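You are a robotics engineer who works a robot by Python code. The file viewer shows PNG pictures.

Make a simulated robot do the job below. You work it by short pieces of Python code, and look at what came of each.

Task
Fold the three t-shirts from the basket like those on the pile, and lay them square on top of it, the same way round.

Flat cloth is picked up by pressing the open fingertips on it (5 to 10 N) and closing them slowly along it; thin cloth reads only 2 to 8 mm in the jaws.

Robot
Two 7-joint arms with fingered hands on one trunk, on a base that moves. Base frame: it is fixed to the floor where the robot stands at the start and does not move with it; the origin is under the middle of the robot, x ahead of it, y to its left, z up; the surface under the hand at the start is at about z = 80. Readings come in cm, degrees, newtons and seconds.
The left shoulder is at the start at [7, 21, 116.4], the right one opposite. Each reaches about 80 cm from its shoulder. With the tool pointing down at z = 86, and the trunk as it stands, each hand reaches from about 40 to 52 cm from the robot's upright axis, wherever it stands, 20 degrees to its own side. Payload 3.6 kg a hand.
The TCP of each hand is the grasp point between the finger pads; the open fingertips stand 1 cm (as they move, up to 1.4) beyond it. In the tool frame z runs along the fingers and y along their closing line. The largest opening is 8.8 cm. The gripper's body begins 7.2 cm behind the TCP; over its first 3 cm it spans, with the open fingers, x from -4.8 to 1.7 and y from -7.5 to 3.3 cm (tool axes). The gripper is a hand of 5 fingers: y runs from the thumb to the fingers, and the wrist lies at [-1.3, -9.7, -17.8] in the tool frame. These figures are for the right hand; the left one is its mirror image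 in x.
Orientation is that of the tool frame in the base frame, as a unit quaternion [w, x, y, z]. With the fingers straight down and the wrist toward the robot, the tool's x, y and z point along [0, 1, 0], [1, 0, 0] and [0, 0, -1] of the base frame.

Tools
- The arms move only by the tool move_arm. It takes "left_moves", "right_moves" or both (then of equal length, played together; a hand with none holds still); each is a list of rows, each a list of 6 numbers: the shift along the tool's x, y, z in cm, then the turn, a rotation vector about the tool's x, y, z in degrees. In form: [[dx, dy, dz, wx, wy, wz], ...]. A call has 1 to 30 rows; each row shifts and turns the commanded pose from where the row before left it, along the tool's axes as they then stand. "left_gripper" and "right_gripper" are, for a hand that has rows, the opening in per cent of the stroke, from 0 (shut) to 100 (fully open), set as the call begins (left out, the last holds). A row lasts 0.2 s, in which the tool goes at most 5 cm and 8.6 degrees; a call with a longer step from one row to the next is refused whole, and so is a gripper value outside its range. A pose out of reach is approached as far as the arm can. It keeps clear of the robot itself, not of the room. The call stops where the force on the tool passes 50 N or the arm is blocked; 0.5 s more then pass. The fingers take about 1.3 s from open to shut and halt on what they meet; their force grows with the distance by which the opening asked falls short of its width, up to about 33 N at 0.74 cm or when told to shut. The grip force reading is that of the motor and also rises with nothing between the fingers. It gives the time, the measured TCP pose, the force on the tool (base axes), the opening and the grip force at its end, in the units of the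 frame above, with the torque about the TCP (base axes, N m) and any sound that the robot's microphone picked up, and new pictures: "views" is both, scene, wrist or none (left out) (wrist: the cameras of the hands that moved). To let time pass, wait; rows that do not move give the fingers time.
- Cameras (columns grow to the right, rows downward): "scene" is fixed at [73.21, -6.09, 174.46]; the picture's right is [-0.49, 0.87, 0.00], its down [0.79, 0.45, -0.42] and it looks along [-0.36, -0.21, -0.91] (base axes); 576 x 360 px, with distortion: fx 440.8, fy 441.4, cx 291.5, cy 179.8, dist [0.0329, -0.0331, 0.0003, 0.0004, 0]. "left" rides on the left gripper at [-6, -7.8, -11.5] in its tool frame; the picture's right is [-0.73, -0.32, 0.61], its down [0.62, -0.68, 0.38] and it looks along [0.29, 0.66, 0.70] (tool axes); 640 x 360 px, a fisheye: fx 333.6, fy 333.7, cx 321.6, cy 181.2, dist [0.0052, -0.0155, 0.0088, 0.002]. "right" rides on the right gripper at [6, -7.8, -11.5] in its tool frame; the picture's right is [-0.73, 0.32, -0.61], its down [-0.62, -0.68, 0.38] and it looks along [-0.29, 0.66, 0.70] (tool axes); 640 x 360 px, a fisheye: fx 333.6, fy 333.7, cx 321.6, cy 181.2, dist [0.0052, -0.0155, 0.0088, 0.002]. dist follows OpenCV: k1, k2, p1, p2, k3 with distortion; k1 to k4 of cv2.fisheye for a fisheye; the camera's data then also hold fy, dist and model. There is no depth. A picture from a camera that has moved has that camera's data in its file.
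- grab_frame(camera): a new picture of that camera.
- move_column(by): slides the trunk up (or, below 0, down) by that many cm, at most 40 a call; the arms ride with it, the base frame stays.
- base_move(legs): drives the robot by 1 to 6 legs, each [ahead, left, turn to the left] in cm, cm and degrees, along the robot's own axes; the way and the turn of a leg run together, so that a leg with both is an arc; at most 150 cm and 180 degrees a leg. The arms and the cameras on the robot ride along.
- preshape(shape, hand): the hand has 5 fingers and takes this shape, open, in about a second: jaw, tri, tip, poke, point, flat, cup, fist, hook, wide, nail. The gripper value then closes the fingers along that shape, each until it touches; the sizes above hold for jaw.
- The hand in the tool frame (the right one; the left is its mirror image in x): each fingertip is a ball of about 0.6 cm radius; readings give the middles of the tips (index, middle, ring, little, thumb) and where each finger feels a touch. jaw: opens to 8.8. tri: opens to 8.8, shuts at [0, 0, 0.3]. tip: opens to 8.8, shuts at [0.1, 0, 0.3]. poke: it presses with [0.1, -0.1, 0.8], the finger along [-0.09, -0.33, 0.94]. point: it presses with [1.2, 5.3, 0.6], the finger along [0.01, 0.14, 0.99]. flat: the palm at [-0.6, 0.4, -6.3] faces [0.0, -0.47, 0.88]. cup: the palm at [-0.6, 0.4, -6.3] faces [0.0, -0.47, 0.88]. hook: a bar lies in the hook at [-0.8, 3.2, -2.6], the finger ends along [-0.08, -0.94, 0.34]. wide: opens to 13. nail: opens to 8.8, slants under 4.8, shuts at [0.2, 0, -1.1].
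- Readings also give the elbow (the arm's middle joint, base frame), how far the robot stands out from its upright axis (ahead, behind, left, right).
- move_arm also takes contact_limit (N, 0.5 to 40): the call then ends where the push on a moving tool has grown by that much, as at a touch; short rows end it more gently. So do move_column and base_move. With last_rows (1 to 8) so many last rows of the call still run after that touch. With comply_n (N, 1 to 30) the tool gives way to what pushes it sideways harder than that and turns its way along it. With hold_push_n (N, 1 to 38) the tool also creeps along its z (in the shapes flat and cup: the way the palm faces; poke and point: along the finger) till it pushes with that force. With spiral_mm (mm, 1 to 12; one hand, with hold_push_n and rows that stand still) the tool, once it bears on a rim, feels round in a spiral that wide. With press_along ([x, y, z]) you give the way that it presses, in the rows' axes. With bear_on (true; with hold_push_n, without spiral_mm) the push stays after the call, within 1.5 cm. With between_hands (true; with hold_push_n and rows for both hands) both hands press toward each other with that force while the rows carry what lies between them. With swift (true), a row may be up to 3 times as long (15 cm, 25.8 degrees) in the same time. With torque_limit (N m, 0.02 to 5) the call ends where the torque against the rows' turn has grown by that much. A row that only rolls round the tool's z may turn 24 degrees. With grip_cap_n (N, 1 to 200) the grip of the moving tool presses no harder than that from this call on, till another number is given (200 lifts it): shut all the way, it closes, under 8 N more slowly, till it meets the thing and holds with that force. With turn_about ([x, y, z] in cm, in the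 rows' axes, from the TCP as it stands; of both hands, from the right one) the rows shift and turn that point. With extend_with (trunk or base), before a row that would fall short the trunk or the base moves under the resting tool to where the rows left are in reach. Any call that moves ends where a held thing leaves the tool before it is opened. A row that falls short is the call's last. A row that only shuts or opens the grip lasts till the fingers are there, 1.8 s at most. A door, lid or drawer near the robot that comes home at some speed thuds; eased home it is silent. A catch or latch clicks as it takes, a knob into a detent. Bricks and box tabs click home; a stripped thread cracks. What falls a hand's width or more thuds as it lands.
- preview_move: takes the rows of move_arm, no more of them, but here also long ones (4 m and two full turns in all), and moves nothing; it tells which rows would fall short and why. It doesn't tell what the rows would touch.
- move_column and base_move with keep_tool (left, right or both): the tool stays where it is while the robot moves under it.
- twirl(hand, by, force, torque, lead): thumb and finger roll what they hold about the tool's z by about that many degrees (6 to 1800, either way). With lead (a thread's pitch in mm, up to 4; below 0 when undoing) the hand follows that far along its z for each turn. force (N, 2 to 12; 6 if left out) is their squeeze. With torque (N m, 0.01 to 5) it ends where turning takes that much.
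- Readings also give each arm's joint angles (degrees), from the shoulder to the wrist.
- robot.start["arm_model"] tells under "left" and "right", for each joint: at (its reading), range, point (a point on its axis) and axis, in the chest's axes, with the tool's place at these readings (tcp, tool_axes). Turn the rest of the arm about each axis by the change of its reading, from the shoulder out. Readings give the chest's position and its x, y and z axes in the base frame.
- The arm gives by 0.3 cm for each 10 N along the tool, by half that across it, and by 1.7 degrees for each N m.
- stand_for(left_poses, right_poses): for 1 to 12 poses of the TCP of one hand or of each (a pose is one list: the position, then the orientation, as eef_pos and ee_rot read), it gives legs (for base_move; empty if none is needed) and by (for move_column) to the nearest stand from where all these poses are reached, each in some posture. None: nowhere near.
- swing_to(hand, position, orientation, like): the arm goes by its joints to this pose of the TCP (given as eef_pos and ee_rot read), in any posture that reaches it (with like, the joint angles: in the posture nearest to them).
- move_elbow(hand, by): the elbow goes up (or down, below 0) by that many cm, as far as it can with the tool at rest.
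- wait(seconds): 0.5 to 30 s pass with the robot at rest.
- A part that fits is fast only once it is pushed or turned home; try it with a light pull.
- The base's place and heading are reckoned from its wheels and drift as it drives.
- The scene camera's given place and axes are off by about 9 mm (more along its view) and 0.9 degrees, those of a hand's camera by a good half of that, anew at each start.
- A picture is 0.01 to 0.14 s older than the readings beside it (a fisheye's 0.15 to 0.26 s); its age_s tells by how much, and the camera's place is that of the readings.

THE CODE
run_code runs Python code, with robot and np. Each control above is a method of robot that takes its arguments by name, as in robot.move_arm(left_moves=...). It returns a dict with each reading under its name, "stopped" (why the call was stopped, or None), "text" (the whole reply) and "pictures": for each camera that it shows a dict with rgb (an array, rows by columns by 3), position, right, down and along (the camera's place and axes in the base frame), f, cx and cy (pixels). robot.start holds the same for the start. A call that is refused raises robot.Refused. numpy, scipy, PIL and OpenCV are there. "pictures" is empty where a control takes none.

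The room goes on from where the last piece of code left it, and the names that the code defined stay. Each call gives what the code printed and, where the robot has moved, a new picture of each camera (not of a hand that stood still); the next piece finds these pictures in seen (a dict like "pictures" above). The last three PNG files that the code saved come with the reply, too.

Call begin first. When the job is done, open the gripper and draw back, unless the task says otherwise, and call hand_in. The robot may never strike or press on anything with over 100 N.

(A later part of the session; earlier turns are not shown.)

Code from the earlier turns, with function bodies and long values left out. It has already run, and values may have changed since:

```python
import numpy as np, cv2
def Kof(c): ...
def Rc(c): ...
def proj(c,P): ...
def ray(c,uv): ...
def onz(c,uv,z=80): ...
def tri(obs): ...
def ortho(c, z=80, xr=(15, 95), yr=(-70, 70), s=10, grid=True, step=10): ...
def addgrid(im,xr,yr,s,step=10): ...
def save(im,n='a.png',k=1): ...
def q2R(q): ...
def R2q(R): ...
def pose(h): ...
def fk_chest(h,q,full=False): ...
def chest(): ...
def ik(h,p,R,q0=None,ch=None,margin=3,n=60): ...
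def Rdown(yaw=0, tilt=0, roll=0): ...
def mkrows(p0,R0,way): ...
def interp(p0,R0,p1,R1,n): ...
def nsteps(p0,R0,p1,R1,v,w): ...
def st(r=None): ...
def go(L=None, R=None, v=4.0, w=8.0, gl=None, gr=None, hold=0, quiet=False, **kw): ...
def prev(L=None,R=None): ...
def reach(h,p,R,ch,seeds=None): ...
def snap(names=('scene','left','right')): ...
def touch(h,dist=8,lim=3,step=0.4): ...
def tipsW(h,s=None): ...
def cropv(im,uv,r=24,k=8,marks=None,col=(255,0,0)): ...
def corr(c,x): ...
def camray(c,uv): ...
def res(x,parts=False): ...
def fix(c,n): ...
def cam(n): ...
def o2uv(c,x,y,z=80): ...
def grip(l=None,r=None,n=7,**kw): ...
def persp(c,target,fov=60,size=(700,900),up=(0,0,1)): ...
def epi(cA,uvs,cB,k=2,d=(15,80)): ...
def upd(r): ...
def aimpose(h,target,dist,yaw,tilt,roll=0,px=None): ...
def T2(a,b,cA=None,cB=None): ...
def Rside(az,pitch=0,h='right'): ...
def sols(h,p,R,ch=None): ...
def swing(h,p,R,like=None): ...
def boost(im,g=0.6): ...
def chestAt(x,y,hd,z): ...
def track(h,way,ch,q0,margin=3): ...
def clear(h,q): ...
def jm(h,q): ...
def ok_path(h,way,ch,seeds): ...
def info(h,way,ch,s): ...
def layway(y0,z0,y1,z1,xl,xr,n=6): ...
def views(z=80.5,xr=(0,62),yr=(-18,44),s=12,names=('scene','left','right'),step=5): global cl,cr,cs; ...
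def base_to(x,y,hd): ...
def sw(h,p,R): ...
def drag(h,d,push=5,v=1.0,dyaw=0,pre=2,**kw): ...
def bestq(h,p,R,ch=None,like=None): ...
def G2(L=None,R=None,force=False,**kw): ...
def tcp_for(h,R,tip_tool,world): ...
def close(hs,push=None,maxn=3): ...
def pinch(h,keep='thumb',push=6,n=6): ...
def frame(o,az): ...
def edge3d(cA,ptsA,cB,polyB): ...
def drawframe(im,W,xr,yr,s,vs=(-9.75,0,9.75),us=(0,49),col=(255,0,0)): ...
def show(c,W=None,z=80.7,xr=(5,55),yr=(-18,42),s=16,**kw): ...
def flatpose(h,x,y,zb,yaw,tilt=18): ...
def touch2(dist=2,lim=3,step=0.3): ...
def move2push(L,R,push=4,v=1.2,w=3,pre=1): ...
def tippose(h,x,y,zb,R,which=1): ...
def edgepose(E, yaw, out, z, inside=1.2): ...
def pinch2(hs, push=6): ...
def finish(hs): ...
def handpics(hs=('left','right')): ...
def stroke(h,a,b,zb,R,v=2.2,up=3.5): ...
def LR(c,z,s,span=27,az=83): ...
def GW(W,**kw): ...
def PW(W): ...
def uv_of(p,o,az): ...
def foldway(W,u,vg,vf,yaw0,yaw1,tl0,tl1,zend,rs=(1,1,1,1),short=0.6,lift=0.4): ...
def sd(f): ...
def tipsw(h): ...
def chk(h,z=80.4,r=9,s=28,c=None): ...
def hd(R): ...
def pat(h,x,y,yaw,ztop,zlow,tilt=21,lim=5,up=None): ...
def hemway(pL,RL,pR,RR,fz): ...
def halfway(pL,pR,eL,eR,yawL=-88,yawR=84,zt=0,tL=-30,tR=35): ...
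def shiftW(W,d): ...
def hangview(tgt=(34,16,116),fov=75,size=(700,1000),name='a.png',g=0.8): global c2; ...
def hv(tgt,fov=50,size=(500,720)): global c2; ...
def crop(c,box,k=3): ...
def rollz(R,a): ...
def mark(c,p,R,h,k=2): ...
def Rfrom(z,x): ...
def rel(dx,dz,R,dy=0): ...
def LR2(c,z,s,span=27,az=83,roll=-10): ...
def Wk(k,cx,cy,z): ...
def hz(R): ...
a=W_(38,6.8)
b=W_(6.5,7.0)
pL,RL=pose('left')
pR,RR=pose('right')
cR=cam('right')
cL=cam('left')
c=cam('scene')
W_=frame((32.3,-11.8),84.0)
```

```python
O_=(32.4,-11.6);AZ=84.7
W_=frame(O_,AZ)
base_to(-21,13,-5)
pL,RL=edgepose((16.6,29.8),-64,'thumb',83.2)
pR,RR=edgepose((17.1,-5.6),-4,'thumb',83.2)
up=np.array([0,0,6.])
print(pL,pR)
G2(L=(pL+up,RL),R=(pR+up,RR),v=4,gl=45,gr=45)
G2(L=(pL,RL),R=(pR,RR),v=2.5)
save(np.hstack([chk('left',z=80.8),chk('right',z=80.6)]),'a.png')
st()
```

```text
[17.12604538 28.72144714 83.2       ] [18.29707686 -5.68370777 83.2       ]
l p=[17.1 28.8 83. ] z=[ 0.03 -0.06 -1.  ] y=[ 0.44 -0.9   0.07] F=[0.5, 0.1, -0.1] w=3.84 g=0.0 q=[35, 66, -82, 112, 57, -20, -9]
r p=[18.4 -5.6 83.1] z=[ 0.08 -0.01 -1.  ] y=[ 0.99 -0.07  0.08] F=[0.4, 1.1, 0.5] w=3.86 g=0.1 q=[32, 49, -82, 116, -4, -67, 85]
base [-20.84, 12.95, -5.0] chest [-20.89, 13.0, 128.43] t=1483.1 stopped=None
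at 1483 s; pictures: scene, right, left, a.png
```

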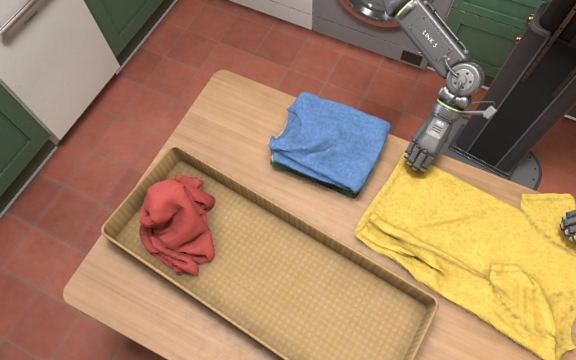

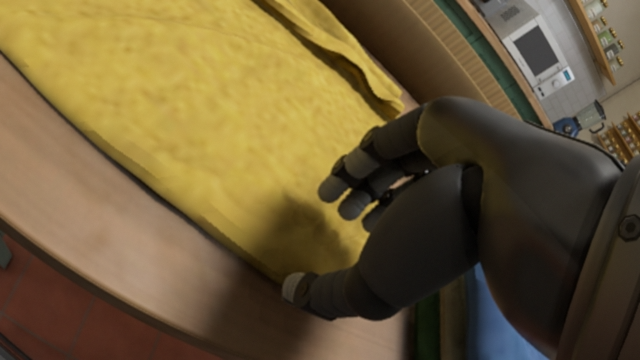

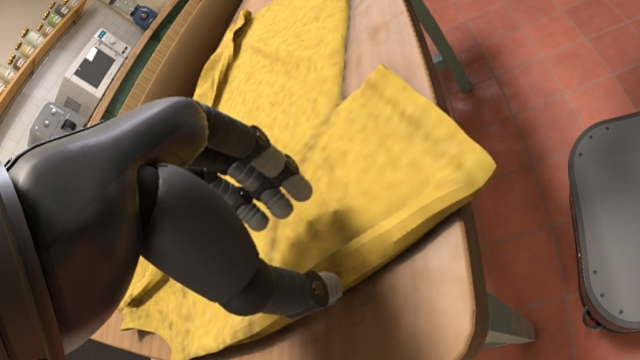

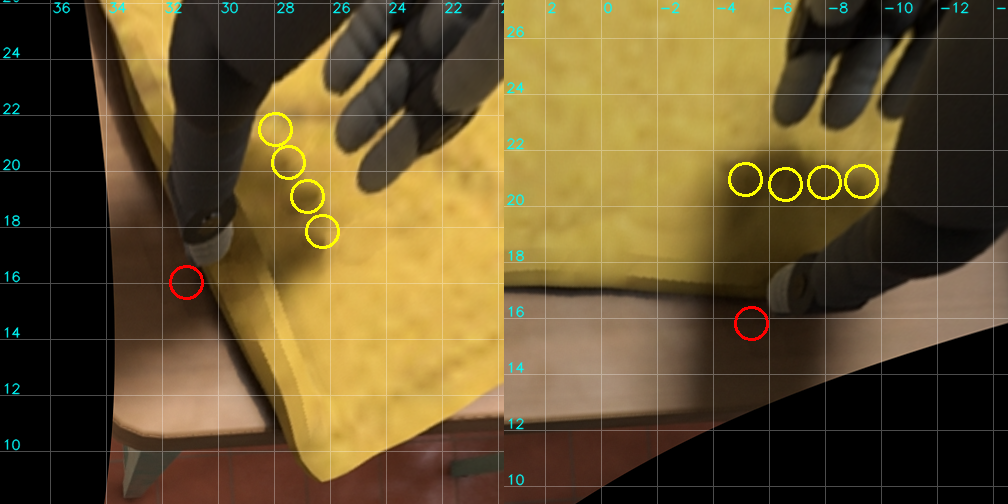

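```python
pL,RL=pose('left');pR,RR=pose('right')
G2(L=(np.array([17.0,29.0,82.2]),RL),R=(np.array([18.1,-5.6,82.1]),RR),v=1.5)
touch2(dist=2)
pinch2({'left':'fingers','right':'fingers'})
finish(['left','right'])
st()
pL,RL=pose('left');pR,RR=pose('right')
G2(L=(pL+np.array([0.3,0,2.5]),RL),R=(pR+np.array([0.3,0,2.0]),RR),v=0.8)
st()
uL=uv_of(pL,O_,AZ);uR=uv_of(pR,O_,AZ);print(uL,uR)
save(handpics(),'a.png',2)
```

```text
l p=[17.6 27.9 81. ] z=[ 0.04 -0.06 -1.  ] y=[ 0.44 -0.9   0.07] F=[-0.4, 1.2, 4.6] w=0.51 g=12.5 q=[34, 62, -82, 107, 56, -19, -10]
r p=[19.3 -6.  81.2] z=[ 0.08 -0.01 -1.  ] y=[ 0.99 -0.07  0.08] F=[-0.4, 1.0, 0.0] w=0.68 g=12.1 q=[31, 47, -81, 111, -5, -63, 85]
base [-20.84, 12.95, -5.0] chest [-20.93, 12.98, 128.43] t=1490.0 stopped=None
l p=[18.  27.8 83.4] z=[ 0.03 -0.06 -1.  ] y=[ 0.44 -0.9   0.07] F=[0.3, 0.2, 0.3] w=0.30 g=12.3 q=[35, 64, -81, 111, 57, -22, -9]
r p=[19.5 -5.8 83.2] z=[ 0.08 -0.01 -1.  ] y=[ 0.99 -0.07  0.08] F=[0.7, -0.2, 1.1] w=0.22 g=12.3 q=[32, 48, -80, 115, -2, -66, 83]
base [-20.84, 12.95, -5.0] chest [-20.88, 13.0, 128.43] t=1491.4 stopped=None
(np.float64(37.93694026075974), np.float64(-18.352720878702065)) (np.float64(4.332437049840302), np.float64(-13.598326706222753))
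at 1492 s; pictures: scene, right, left, a.png
```

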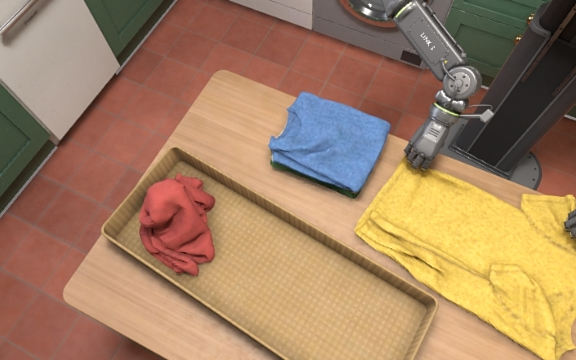

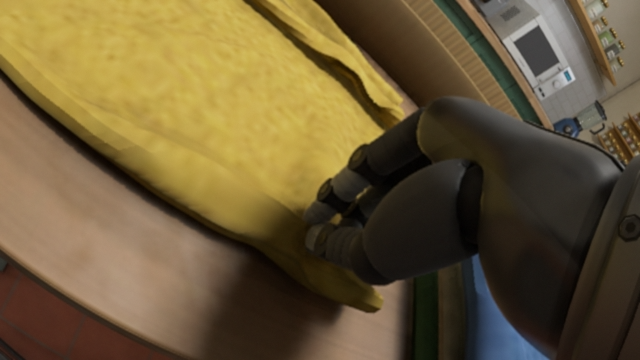

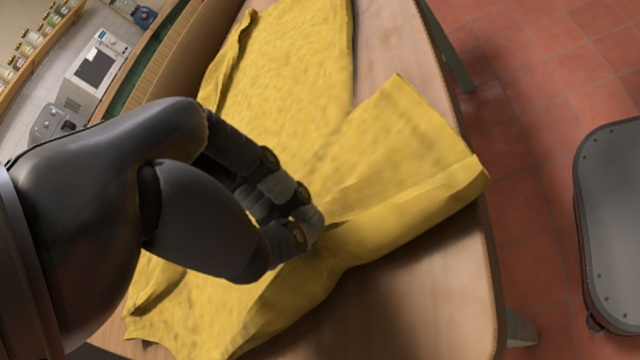

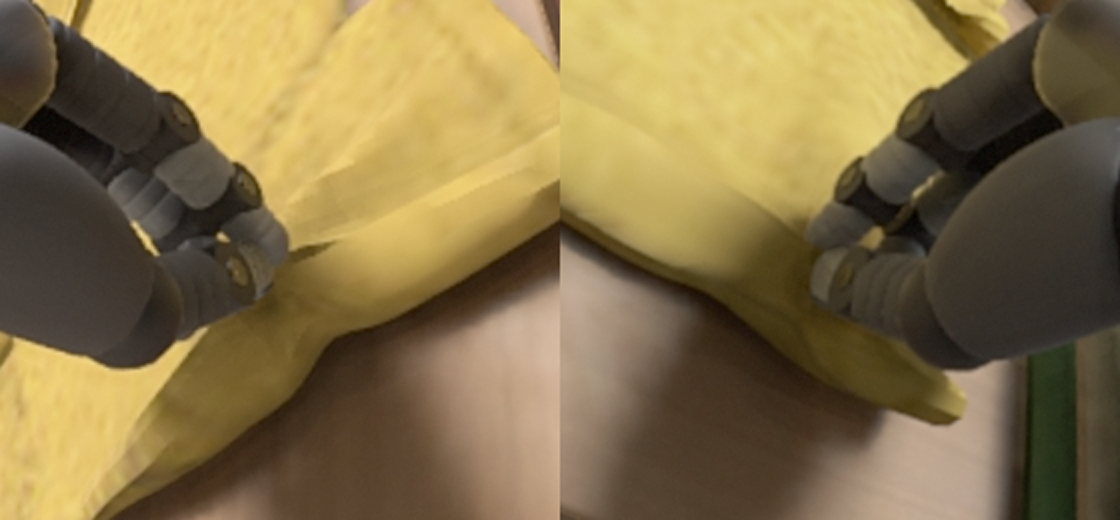

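```python
FL=foldway(W_,37.95,-18.6,-10.3,-64,42,0,-25,83.8)
FR=foldway(W_,4.35,-13.8,-9.8,-4,-4,0,-40,82.6)
for a,b in zip(FL,FR): print(np.round(a[0],1),np.round(b[0],1))
WF=list(zip(FL,FR))
PW(WF)
GW(WF[:2],v=1.2,w=5)
st()
c=cam('scene'); save(c['rgb'][125:360,340:576],'a.png',4)
save(handpics(),'b.png',2)
```

```text
[19.9 27.7 86.5] [20.3 -6.1 83.5]
[25.6 27.1 88.8] [23.  -6.4 84.5]
[30.7 26.7 87. ] [25.3 -6.6 83.7]
[32.8 26.5 84.6] [26.3 -6.7 83.4]
[33.3 26.4 83.8] [26.4 -6.7 82.6]
every row is in reach
left 
l p=[25.8 27.2 88.8] z=[-0.19  0.02 -0.98] y=[ 0.98 -0.1  -0.19] F=[0.0, 0.4, -0.1] w=0.31 g=11.8 q=[31, 47, -56, 113, 29, -75, 56]
r p=[23.  -6.5 84.4] z=[-0.3   0.02 -0.95] y=[ 0.95 -0.07 -0.3 ] F=[-1.0, -0.1, 0.1] w=0.19 g=12.1 q=[46, 43, -78, 102, 37, -69, 64]
base [-20.84, 12.95, -5.0] chest [-20.79, 12.89, 128.34] t=1494.7 stopped=None
at 1495 s; pictures: scene, right, left, a.png, b.png
```

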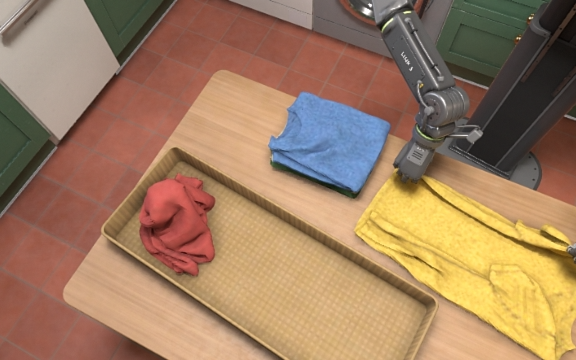

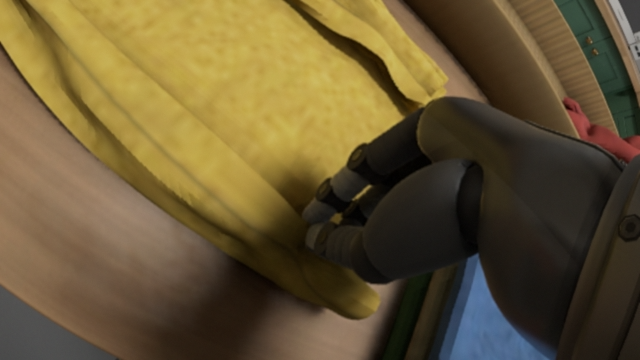

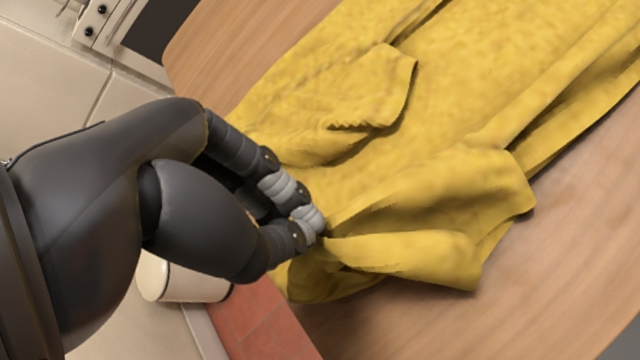

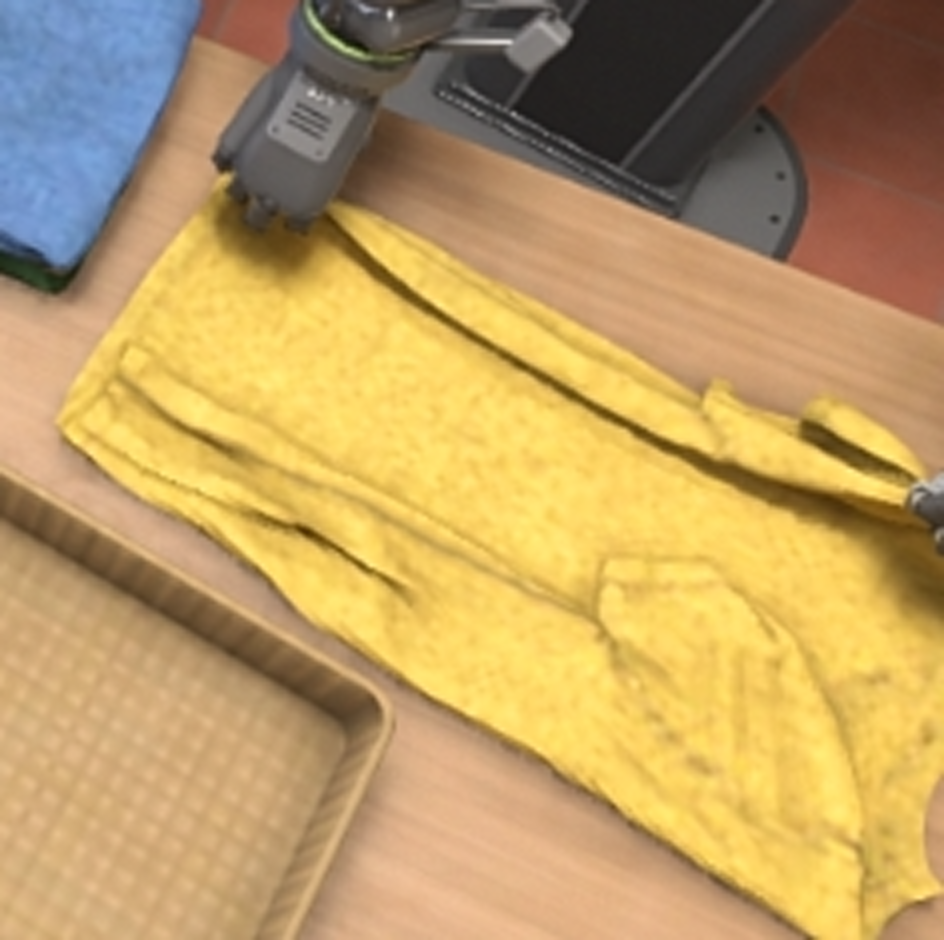

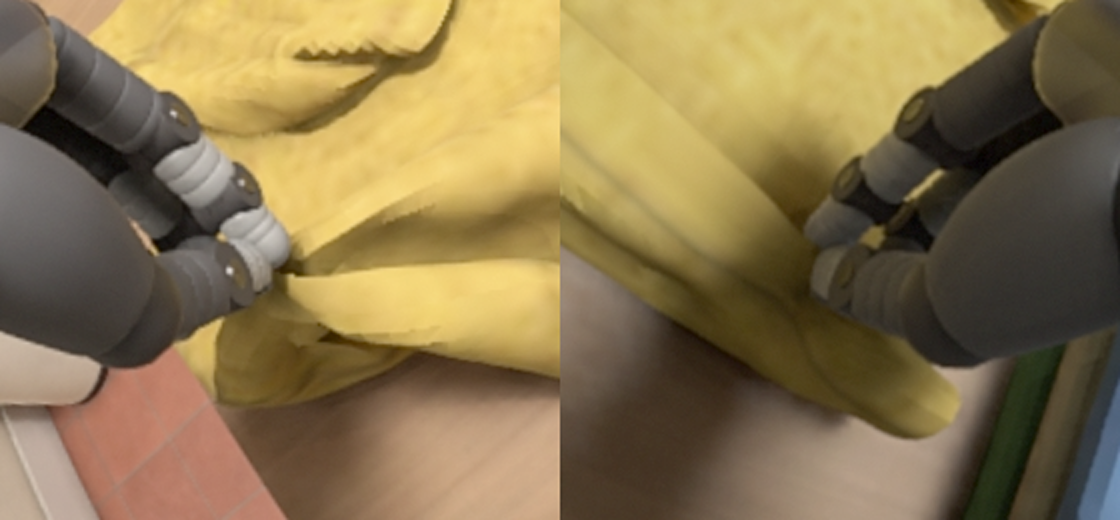

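```python
GW(WF[2:],v=1.2,w=5)
st()
c=cam('scene'); cL=cam('left');cR=cam('right')
save(show(c,W_,xr=(13,52),yr=(-16,42),s=16,z=81.3),'a.png')
save(show(cL,W_,xr=(13,52),yr=(-16,42),s=16,z=81.0),'b.png')
save(show(cR,W_,xr=(13,52),yr=(-16,42),s=16,z=81.0),'c.png')
```

```text
l p=[33.1 26.4 83.9] z=[-0.31 -0.28 -0.91] y=[ 0.68  0.61 -0.42] F=[0.0, 0.7, 0.4] w=0.33 g=12.2 q=[60, 35, -88, 79, 55, -72, 99]
r p=[26.5 -6.7 82.8] z=[-0.65  0.04 -0.76] y=[ 0.76 -0.06 -0.65] F=[0.1, -0.1, 0.5] w=0.19 g=12.0 q=[59, 28, -86, 68, 70, -72, 41]
base [-20.84, 12.95, -5.0] chest [-20.75, 13.12, 128.32] t=1498.0 stopped=None
at 1498 s; pictures: scene, right, left, a.png, b.png, c.png
```

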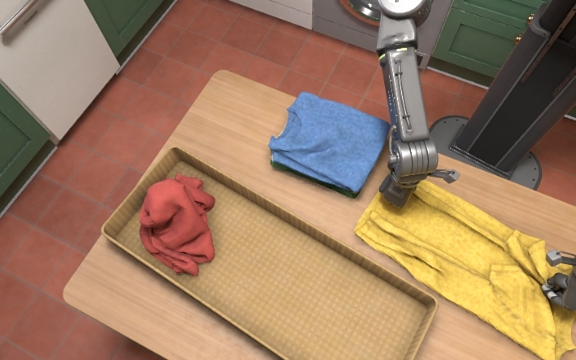

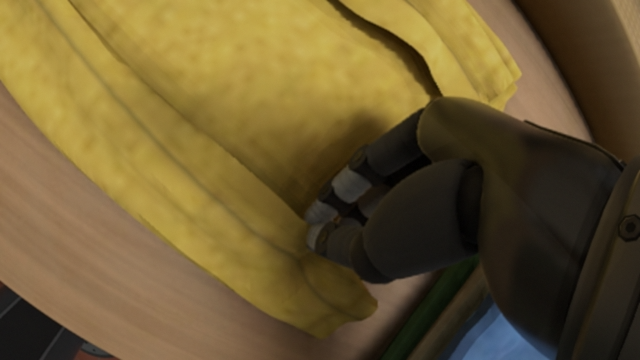

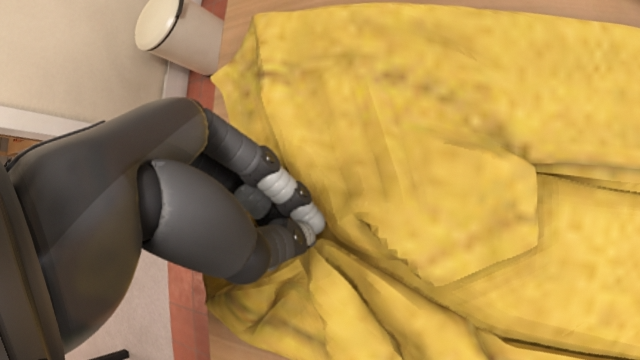

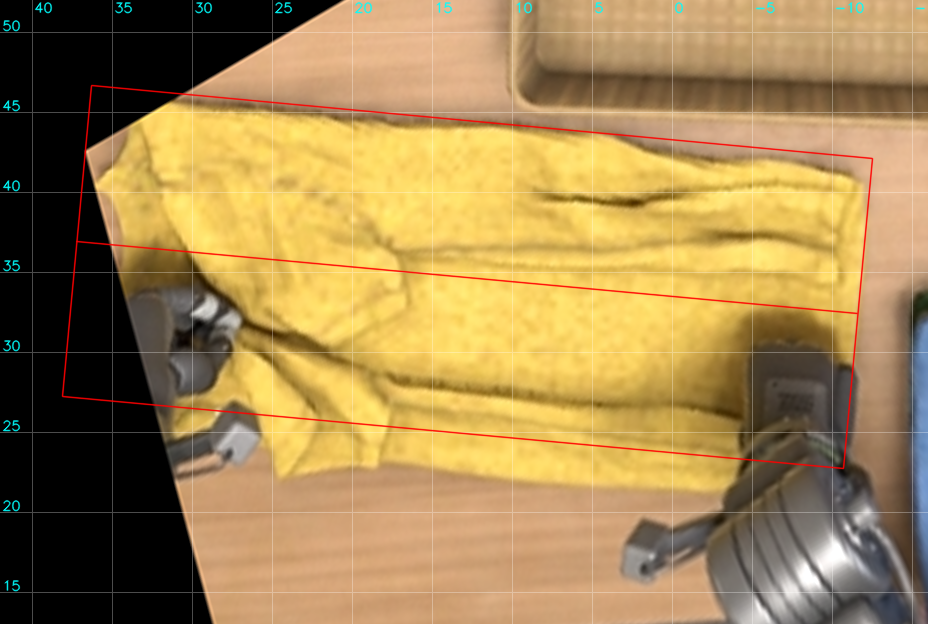

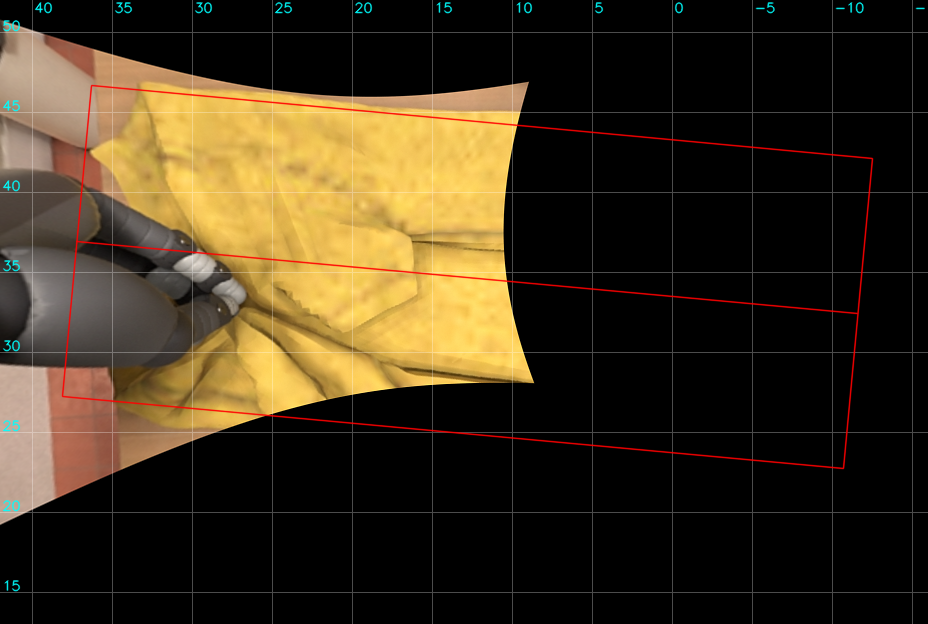

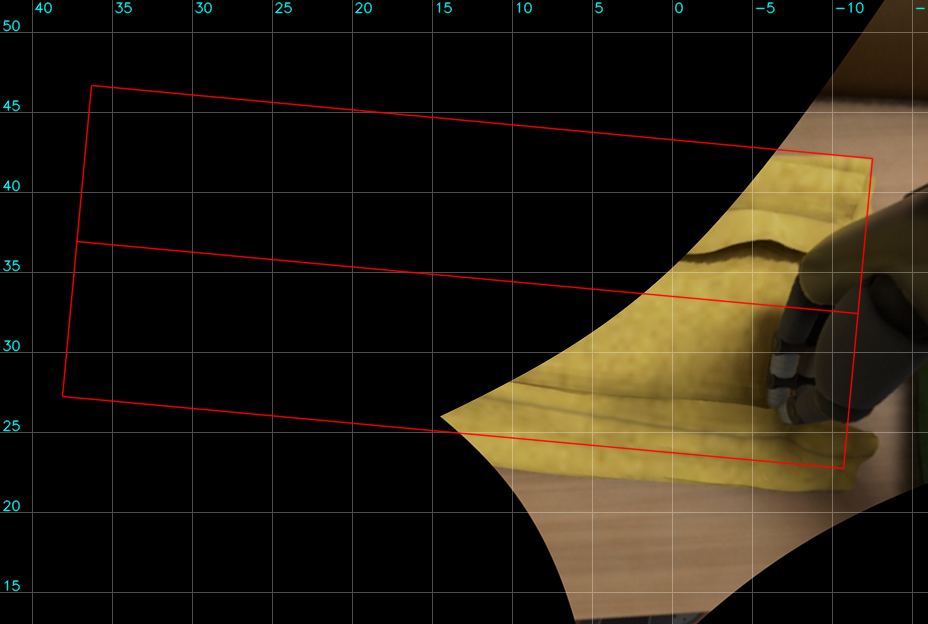

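```python
pL,RL=pose('left');pR,RR=pose('right')
G2(L=(pL+np.array([3.6,-0.3,0.3]),RL),R=(pR+np.array([3.0,-0.2,0]),RR),v=0.8)
st()
c=cam('scene'); cL=cam('left');cR=cam('right')
save(show(c,W_,xr=(13,52),yr=(-16,42),s=16,z=81.3),'a.png')
save(show(cL,W_,xr=(13,52),yr=(-16,42),s=16,z=81.0),'b.png')
save(show(cR,W_,xr=(13,52),yr=(-16,42),s=16,z=81.0),'c.png')
```

```text
l p=[36.7 26.2 84.2] z=[-0.31 -0.28 -0.91] y=[ 0.68  0.61 -0.42] F=[-0.7, 0.6, 0.2] w=0.33 g=12.5 q=[61, 30, -86, 67, 58, -70, 92]
r p=[29.4 -6.8 82.6] z=[-0.64  0.04 -0.76] y=[ 0.76 -0.06 -0.65] F=[-0.1, 0.1, -0.8] w=0.19 g=12.0 q=[60, 23, -84, 57, 71, -72, 35]
base [-20.84, 12.95, -5.0] chest [-20.74, 13.11, 128.32] t=1499.6 stopped=None
at 1500 s; pictures: scene, right, left, a.png, b.png, c.png
```

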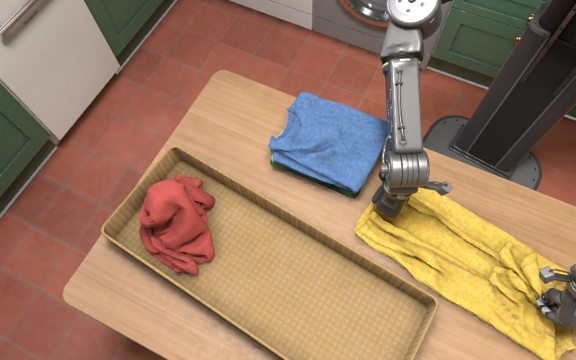

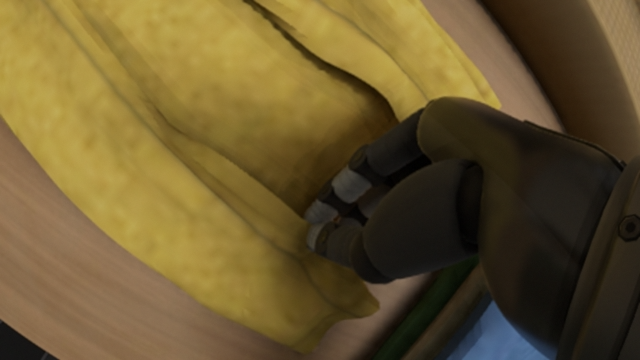

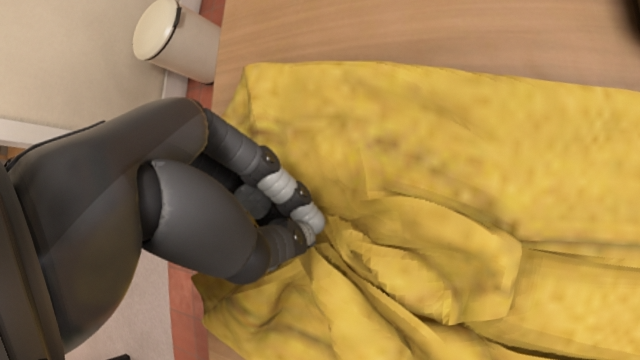

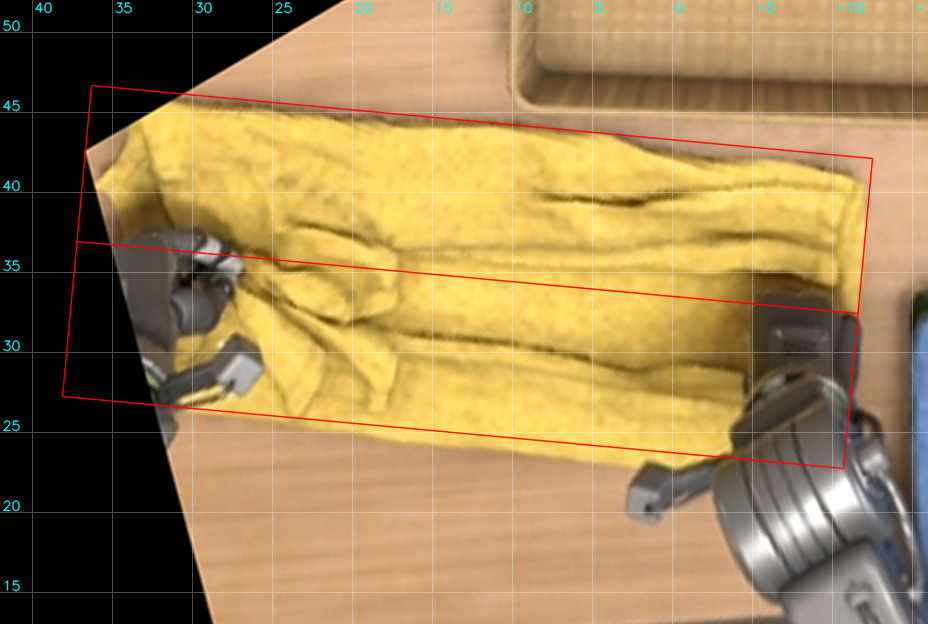

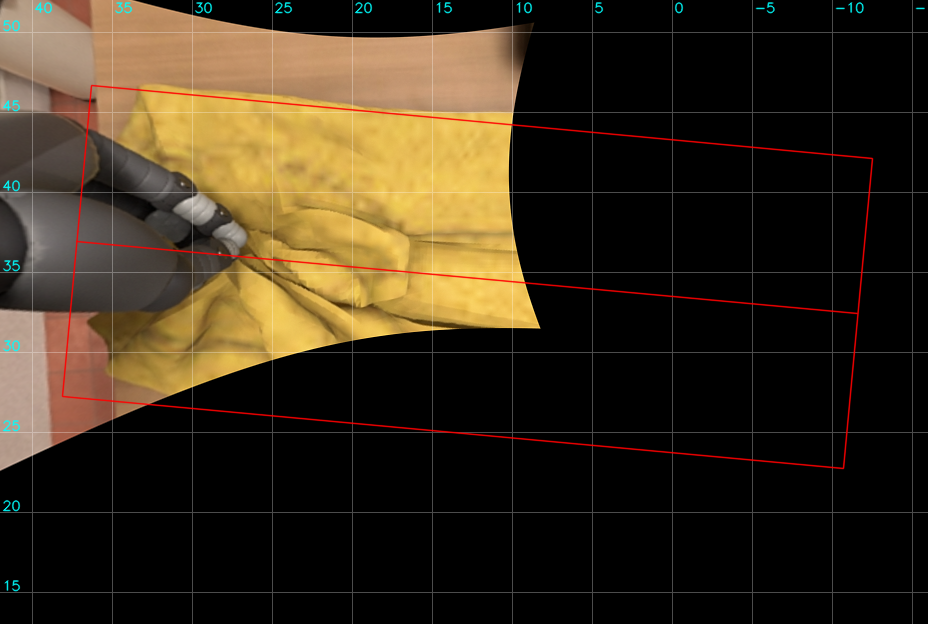

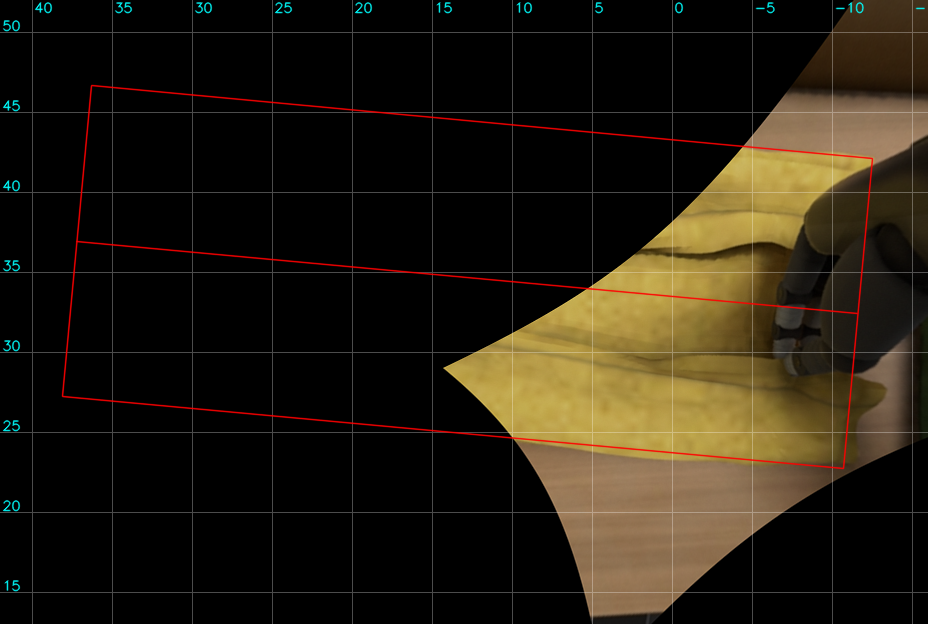

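```python
grip(22,28)
pL,RL=pose('left');pR,RR=pose('right')
G2(L=(pL-3.0*RL[:,2],RL),R=(pR-3.0*RR[:,2]+np.array([0.6,0,0]),RR),v=1.0)
G2(L=(np.array([34,30,93.]),Rdown(10,-5)),R=(np.array([30,-7,93.]),Rdown(10,-10)),v=3.5)
G2(L=(np.array([28,33,97.]),Rdown(-20,0)),R=(np.array([28,0,97.]),Rdown(35,5)),v=4,gl=45,gr=45)
c=cam('scene'); cL=cam('left');cR=cam('right')
save(show(c,W_,xr=(18,52),yr=(-16,40),s=18,z=81.3),'a.png')
save(show(cL,W_,xr=(18,52),yr=(5,40),s=26,z=82.0),'b.png')
save(show(cR,W_,xr=(18,52),yr=(5,40),s=26,z=82.0),'c.png')
```

```text
at 1508 s; pictures: scene, right, left, a.png, b.png, c.png
```

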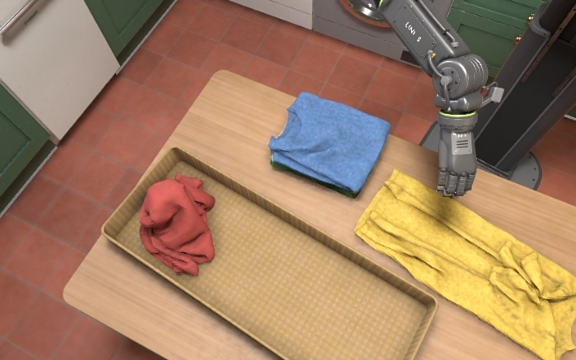

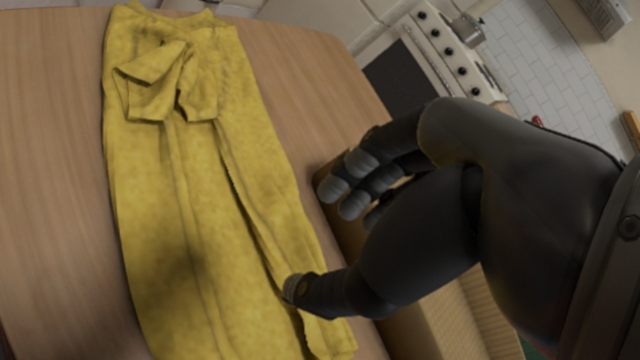

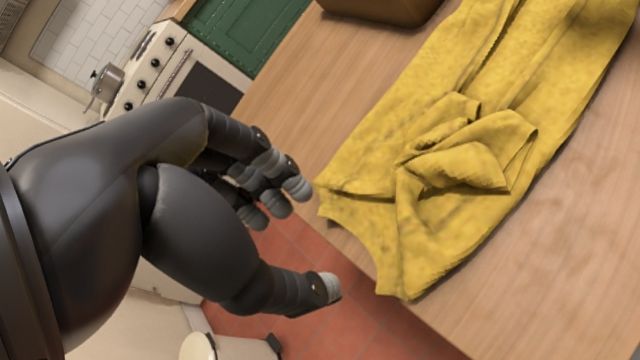

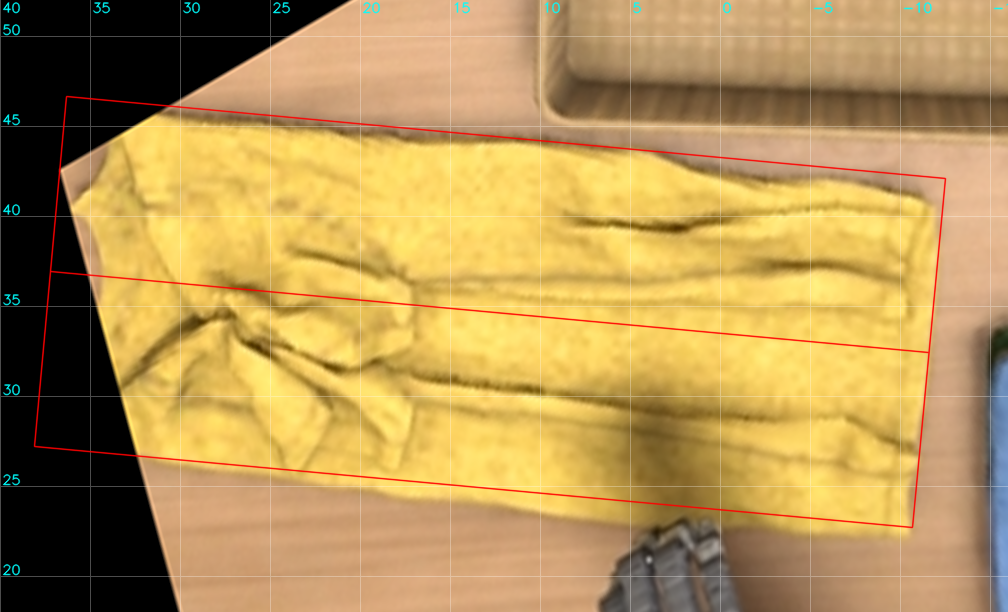

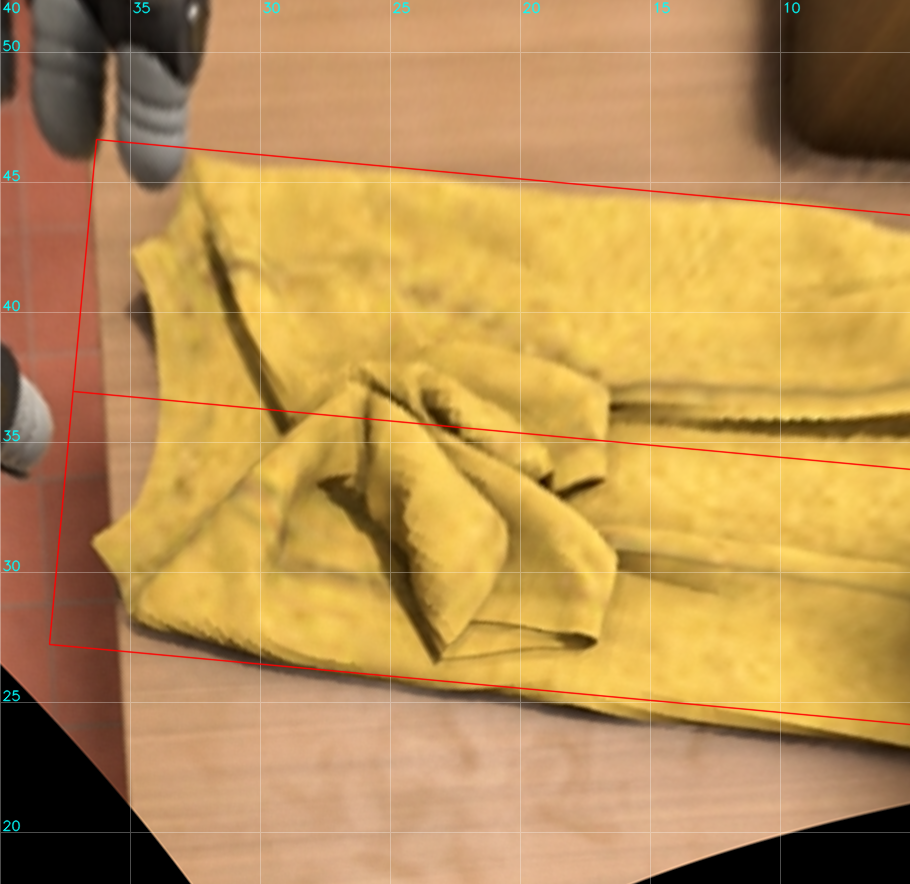

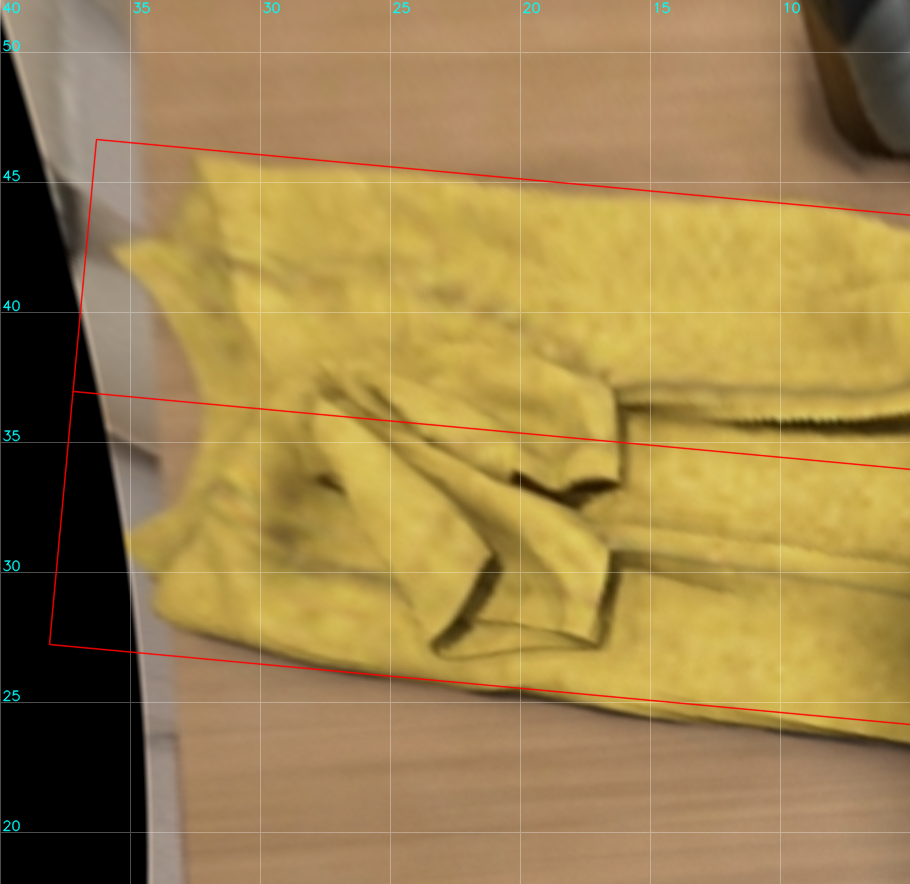

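```python
upd(robot.preshape(shape='flat',hand='left')); upd(robot.preshape(shape='flat',hand='right'))
for a in [('left',31,22,-10),('right',38.5,-3,0)]:
    p,R=flatpose(a[0],a[1],a[2],85,a[3],21); print(p,prev(**{a[0][0].upper():(p,R)})[:80])
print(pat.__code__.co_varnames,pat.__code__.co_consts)
```

```text
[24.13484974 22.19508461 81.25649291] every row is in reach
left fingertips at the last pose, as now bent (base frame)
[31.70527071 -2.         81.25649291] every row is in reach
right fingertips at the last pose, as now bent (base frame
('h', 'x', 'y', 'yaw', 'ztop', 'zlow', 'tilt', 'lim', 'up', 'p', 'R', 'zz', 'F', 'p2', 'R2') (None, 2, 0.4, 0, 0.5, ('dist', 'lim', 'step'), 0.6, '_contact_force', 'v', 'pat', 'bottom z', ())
at 1510 s; pictures: scene, right, left
```

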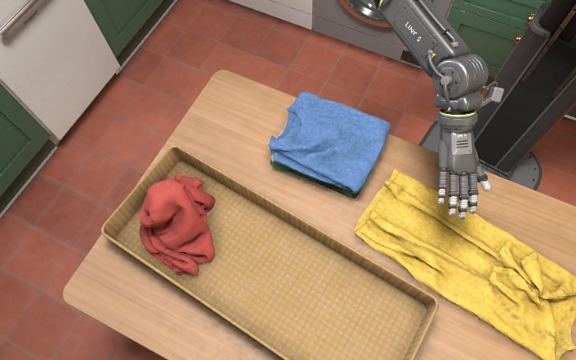

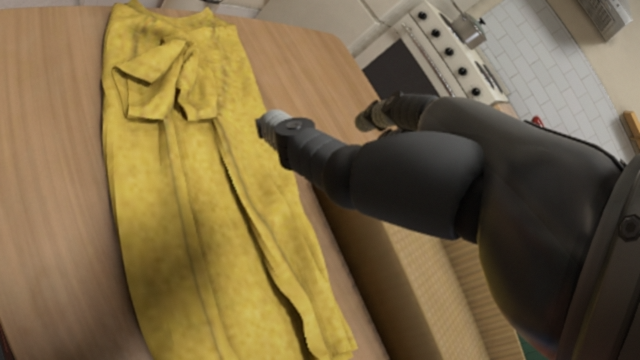

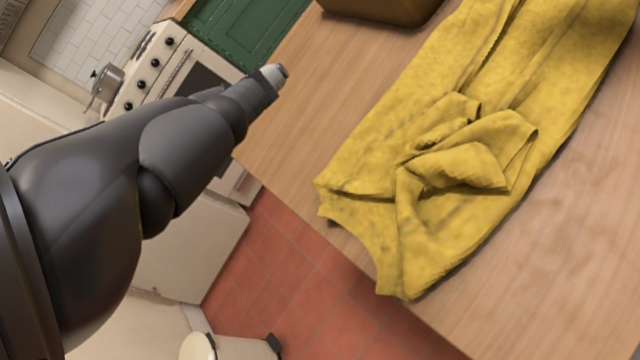

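```python
pat('left',36,23,-10,86,81.2)
pat('right',39.5,-3,0,85,81.0)
pL,RL=pose('left');pR,RR=pose('right')
G2(L=(pL+np.array([0,0,7]),RL),R=(pR+np.array([-3,0,7]),RR),v=3)
upd(robot.preshape(shape='jaw',hand='left')); upd(robot.preshape(shape='jaw',hand='right'))
G2(L=(np.array([28,33,97.]),Rdown(-20,0)),R=(np.array([26,-6,97.]),Rdown(30,5)),v=4,gl=0,gr=0)
c=cam('scene'); cL=cam('left');cR=cam('right')
save(show(c,W_,xr=(18,52),yr=(-16,40),s=18,z=81.3),'a.png')
save(show(cL,W_,xr=(18,52),yr=(5,40),s=26,z=82.0),'b.png')
```

```text
pat 36 23 bottom z 80.94 [-0.8, 0.1, -0.1]
pat 39.5 -3 bottom z 80.99 [-0.5, -0.5, 0.7]
at 1526 s; pictures: scene, right, left, a.png, b.png
```

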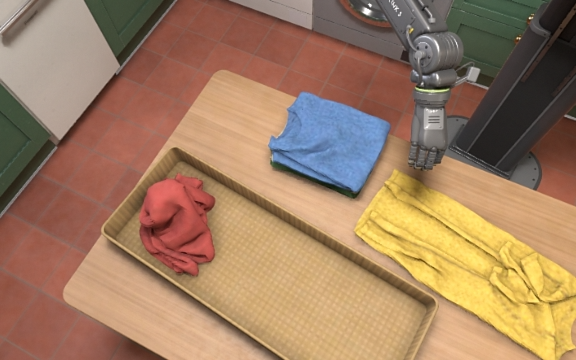

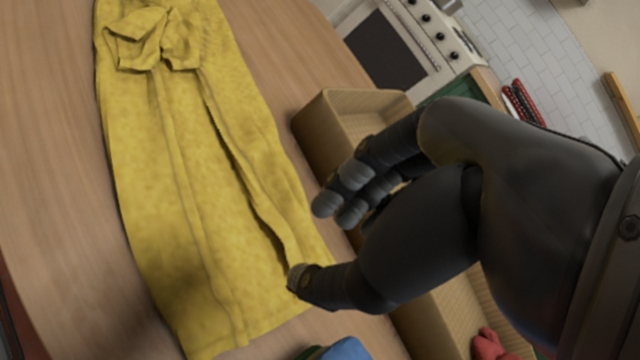

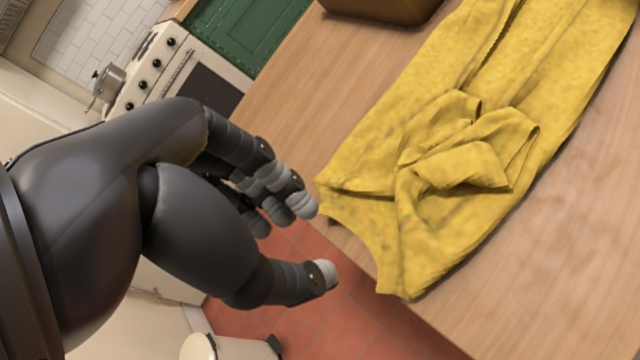

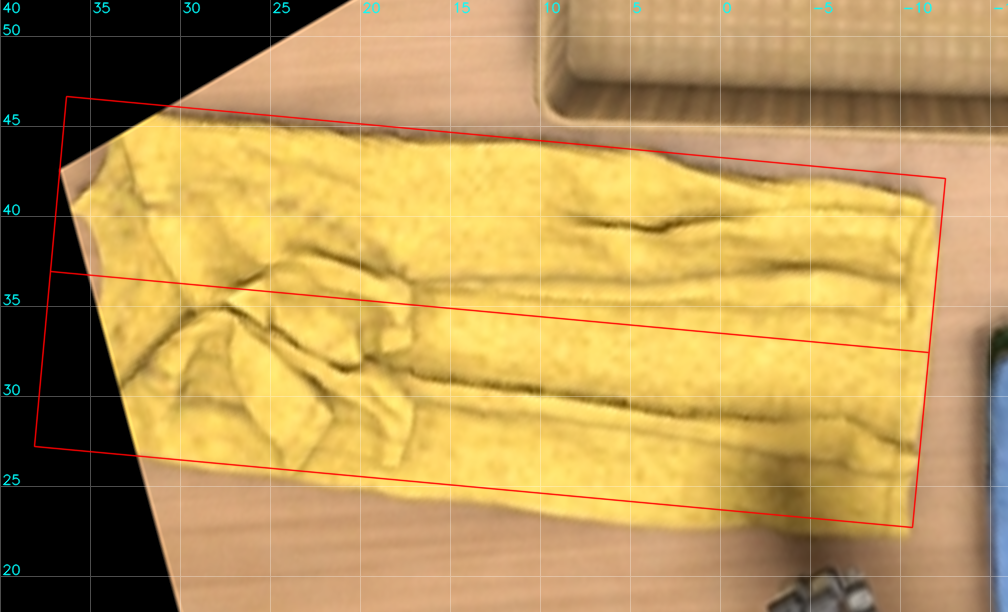

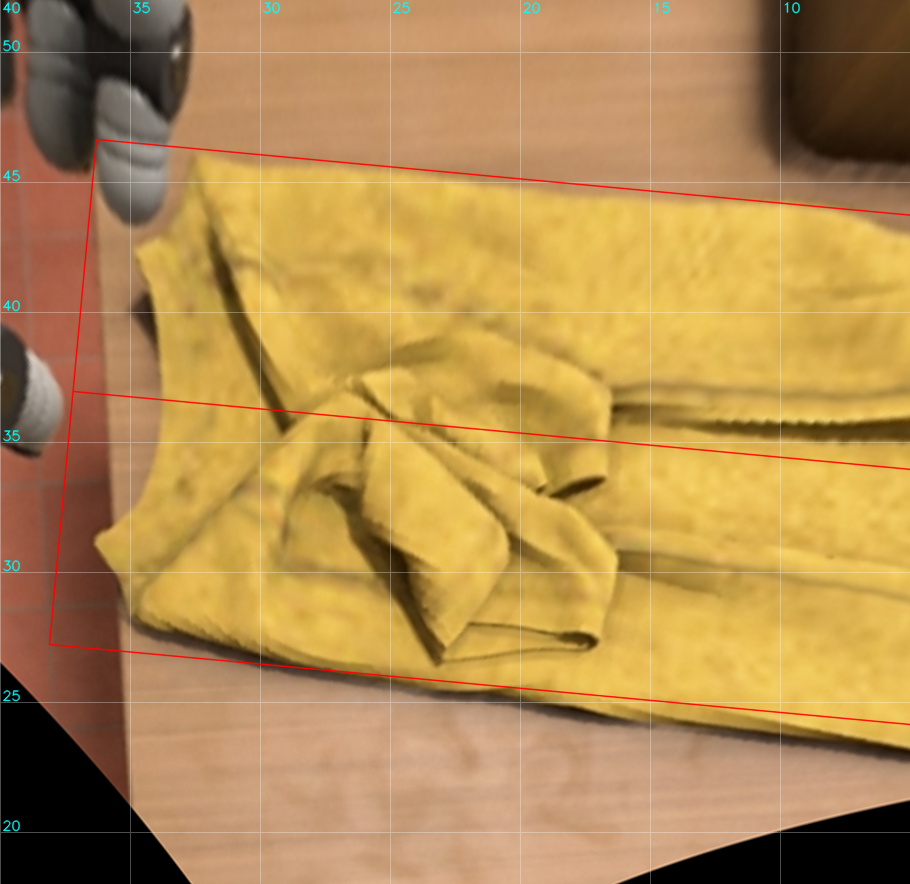

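```python
base_to(-24,13,-5)
T_=frame((23.7,-10.4),95)
a=W_(41.5,-6);b=W_(6.5,-6.8); a2=T_(41.5,-6); b2=T_(6.5,-6.8)
print(a,b,a2,b2)
RL=Rdown(-15,0);RR=Rdown(-5,0)
G2(L=(np.array([a[0],a[1],88.]),RL),R=(np.array([b[0],b[1],88.]),RR),v=4,gl=0,gr=0)
G2(L=(np.array([a[0],a[1],83.]),RL),R=(np.array([b[0],b[1],83.]),RR),v=2.5)
touch2(dist=2.5)
pL,RL=pose('left');pR,RR=pose('right')
L2=(np.array([a2[0],a2[1],pL[2]]),Rdown(-5,0));R2=(np.array([b2[0],b2[1],pR[2]]),Rdown(5,0))
print(prev(L=L2,R=R2)[:100])
move2push(L2,R2,push=4)
st()
pL,RL=pose('left');pR,RR=pose('right')
G2(L=(pL+np.array([0,0,4]),RL),R=(pR+np.array([0,0,4]),RR),v=1.5)
G2(L=(np.array([19,34,95.]),Rdown(-25,0)),R=(np.array([20,-8,97.]),Rdown(30,5)),v=4,gl=45,gr=45)
cR=cam('right');cL=cam('left');c=cam('scene')
save(show(cL,T_,xr=(3,42),yr=(-16,42),s=16,z=81.3),'a.png')
save(show(cR,T_,xr=(3,42),yr=(-16,42),s=16,z=81.3),'b.png')
save(show(c,T_,xr=(3,42),yr=(-44,36),s=14,z=81.3),'c.png')
```

```text
[30.25903119 30.2767985   0.        ] [26.22948087 -4.49966947  0.        ] [14.10586849 30.41914551  0.        ] [16.35936373 -4.51739351  0.        ]
every row is in reach
left fingertips at the last pose, as now bent (base frame): [[13.4, 30.0, 81.2
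l p=[14.  30.6 81.1] z=[ 0.  0. -1.] y=[ 1.   -0.09  0.  ] F=[1.2, 0.2, 4.1] w=0.00 g=12.3 q=[32, 59, -88, 119, -4, -60, 91]
r p=[16.5 -4.6 81.5] z=[ 0.  0. -1.] y=[1.   0.09 0.  ] F=[0.9, -0.9, 4.5] w=0.00 g=12.0 q=[32, 47, -78, 110, 5, -58, 72]
base [-24.55, 13.08, -4.7] chest [-24.08, 13.08, 128.37] t=1540.7 stopped=None
at 1544 s; pictures: scene, right, left, a.png, b.png, c.png
```

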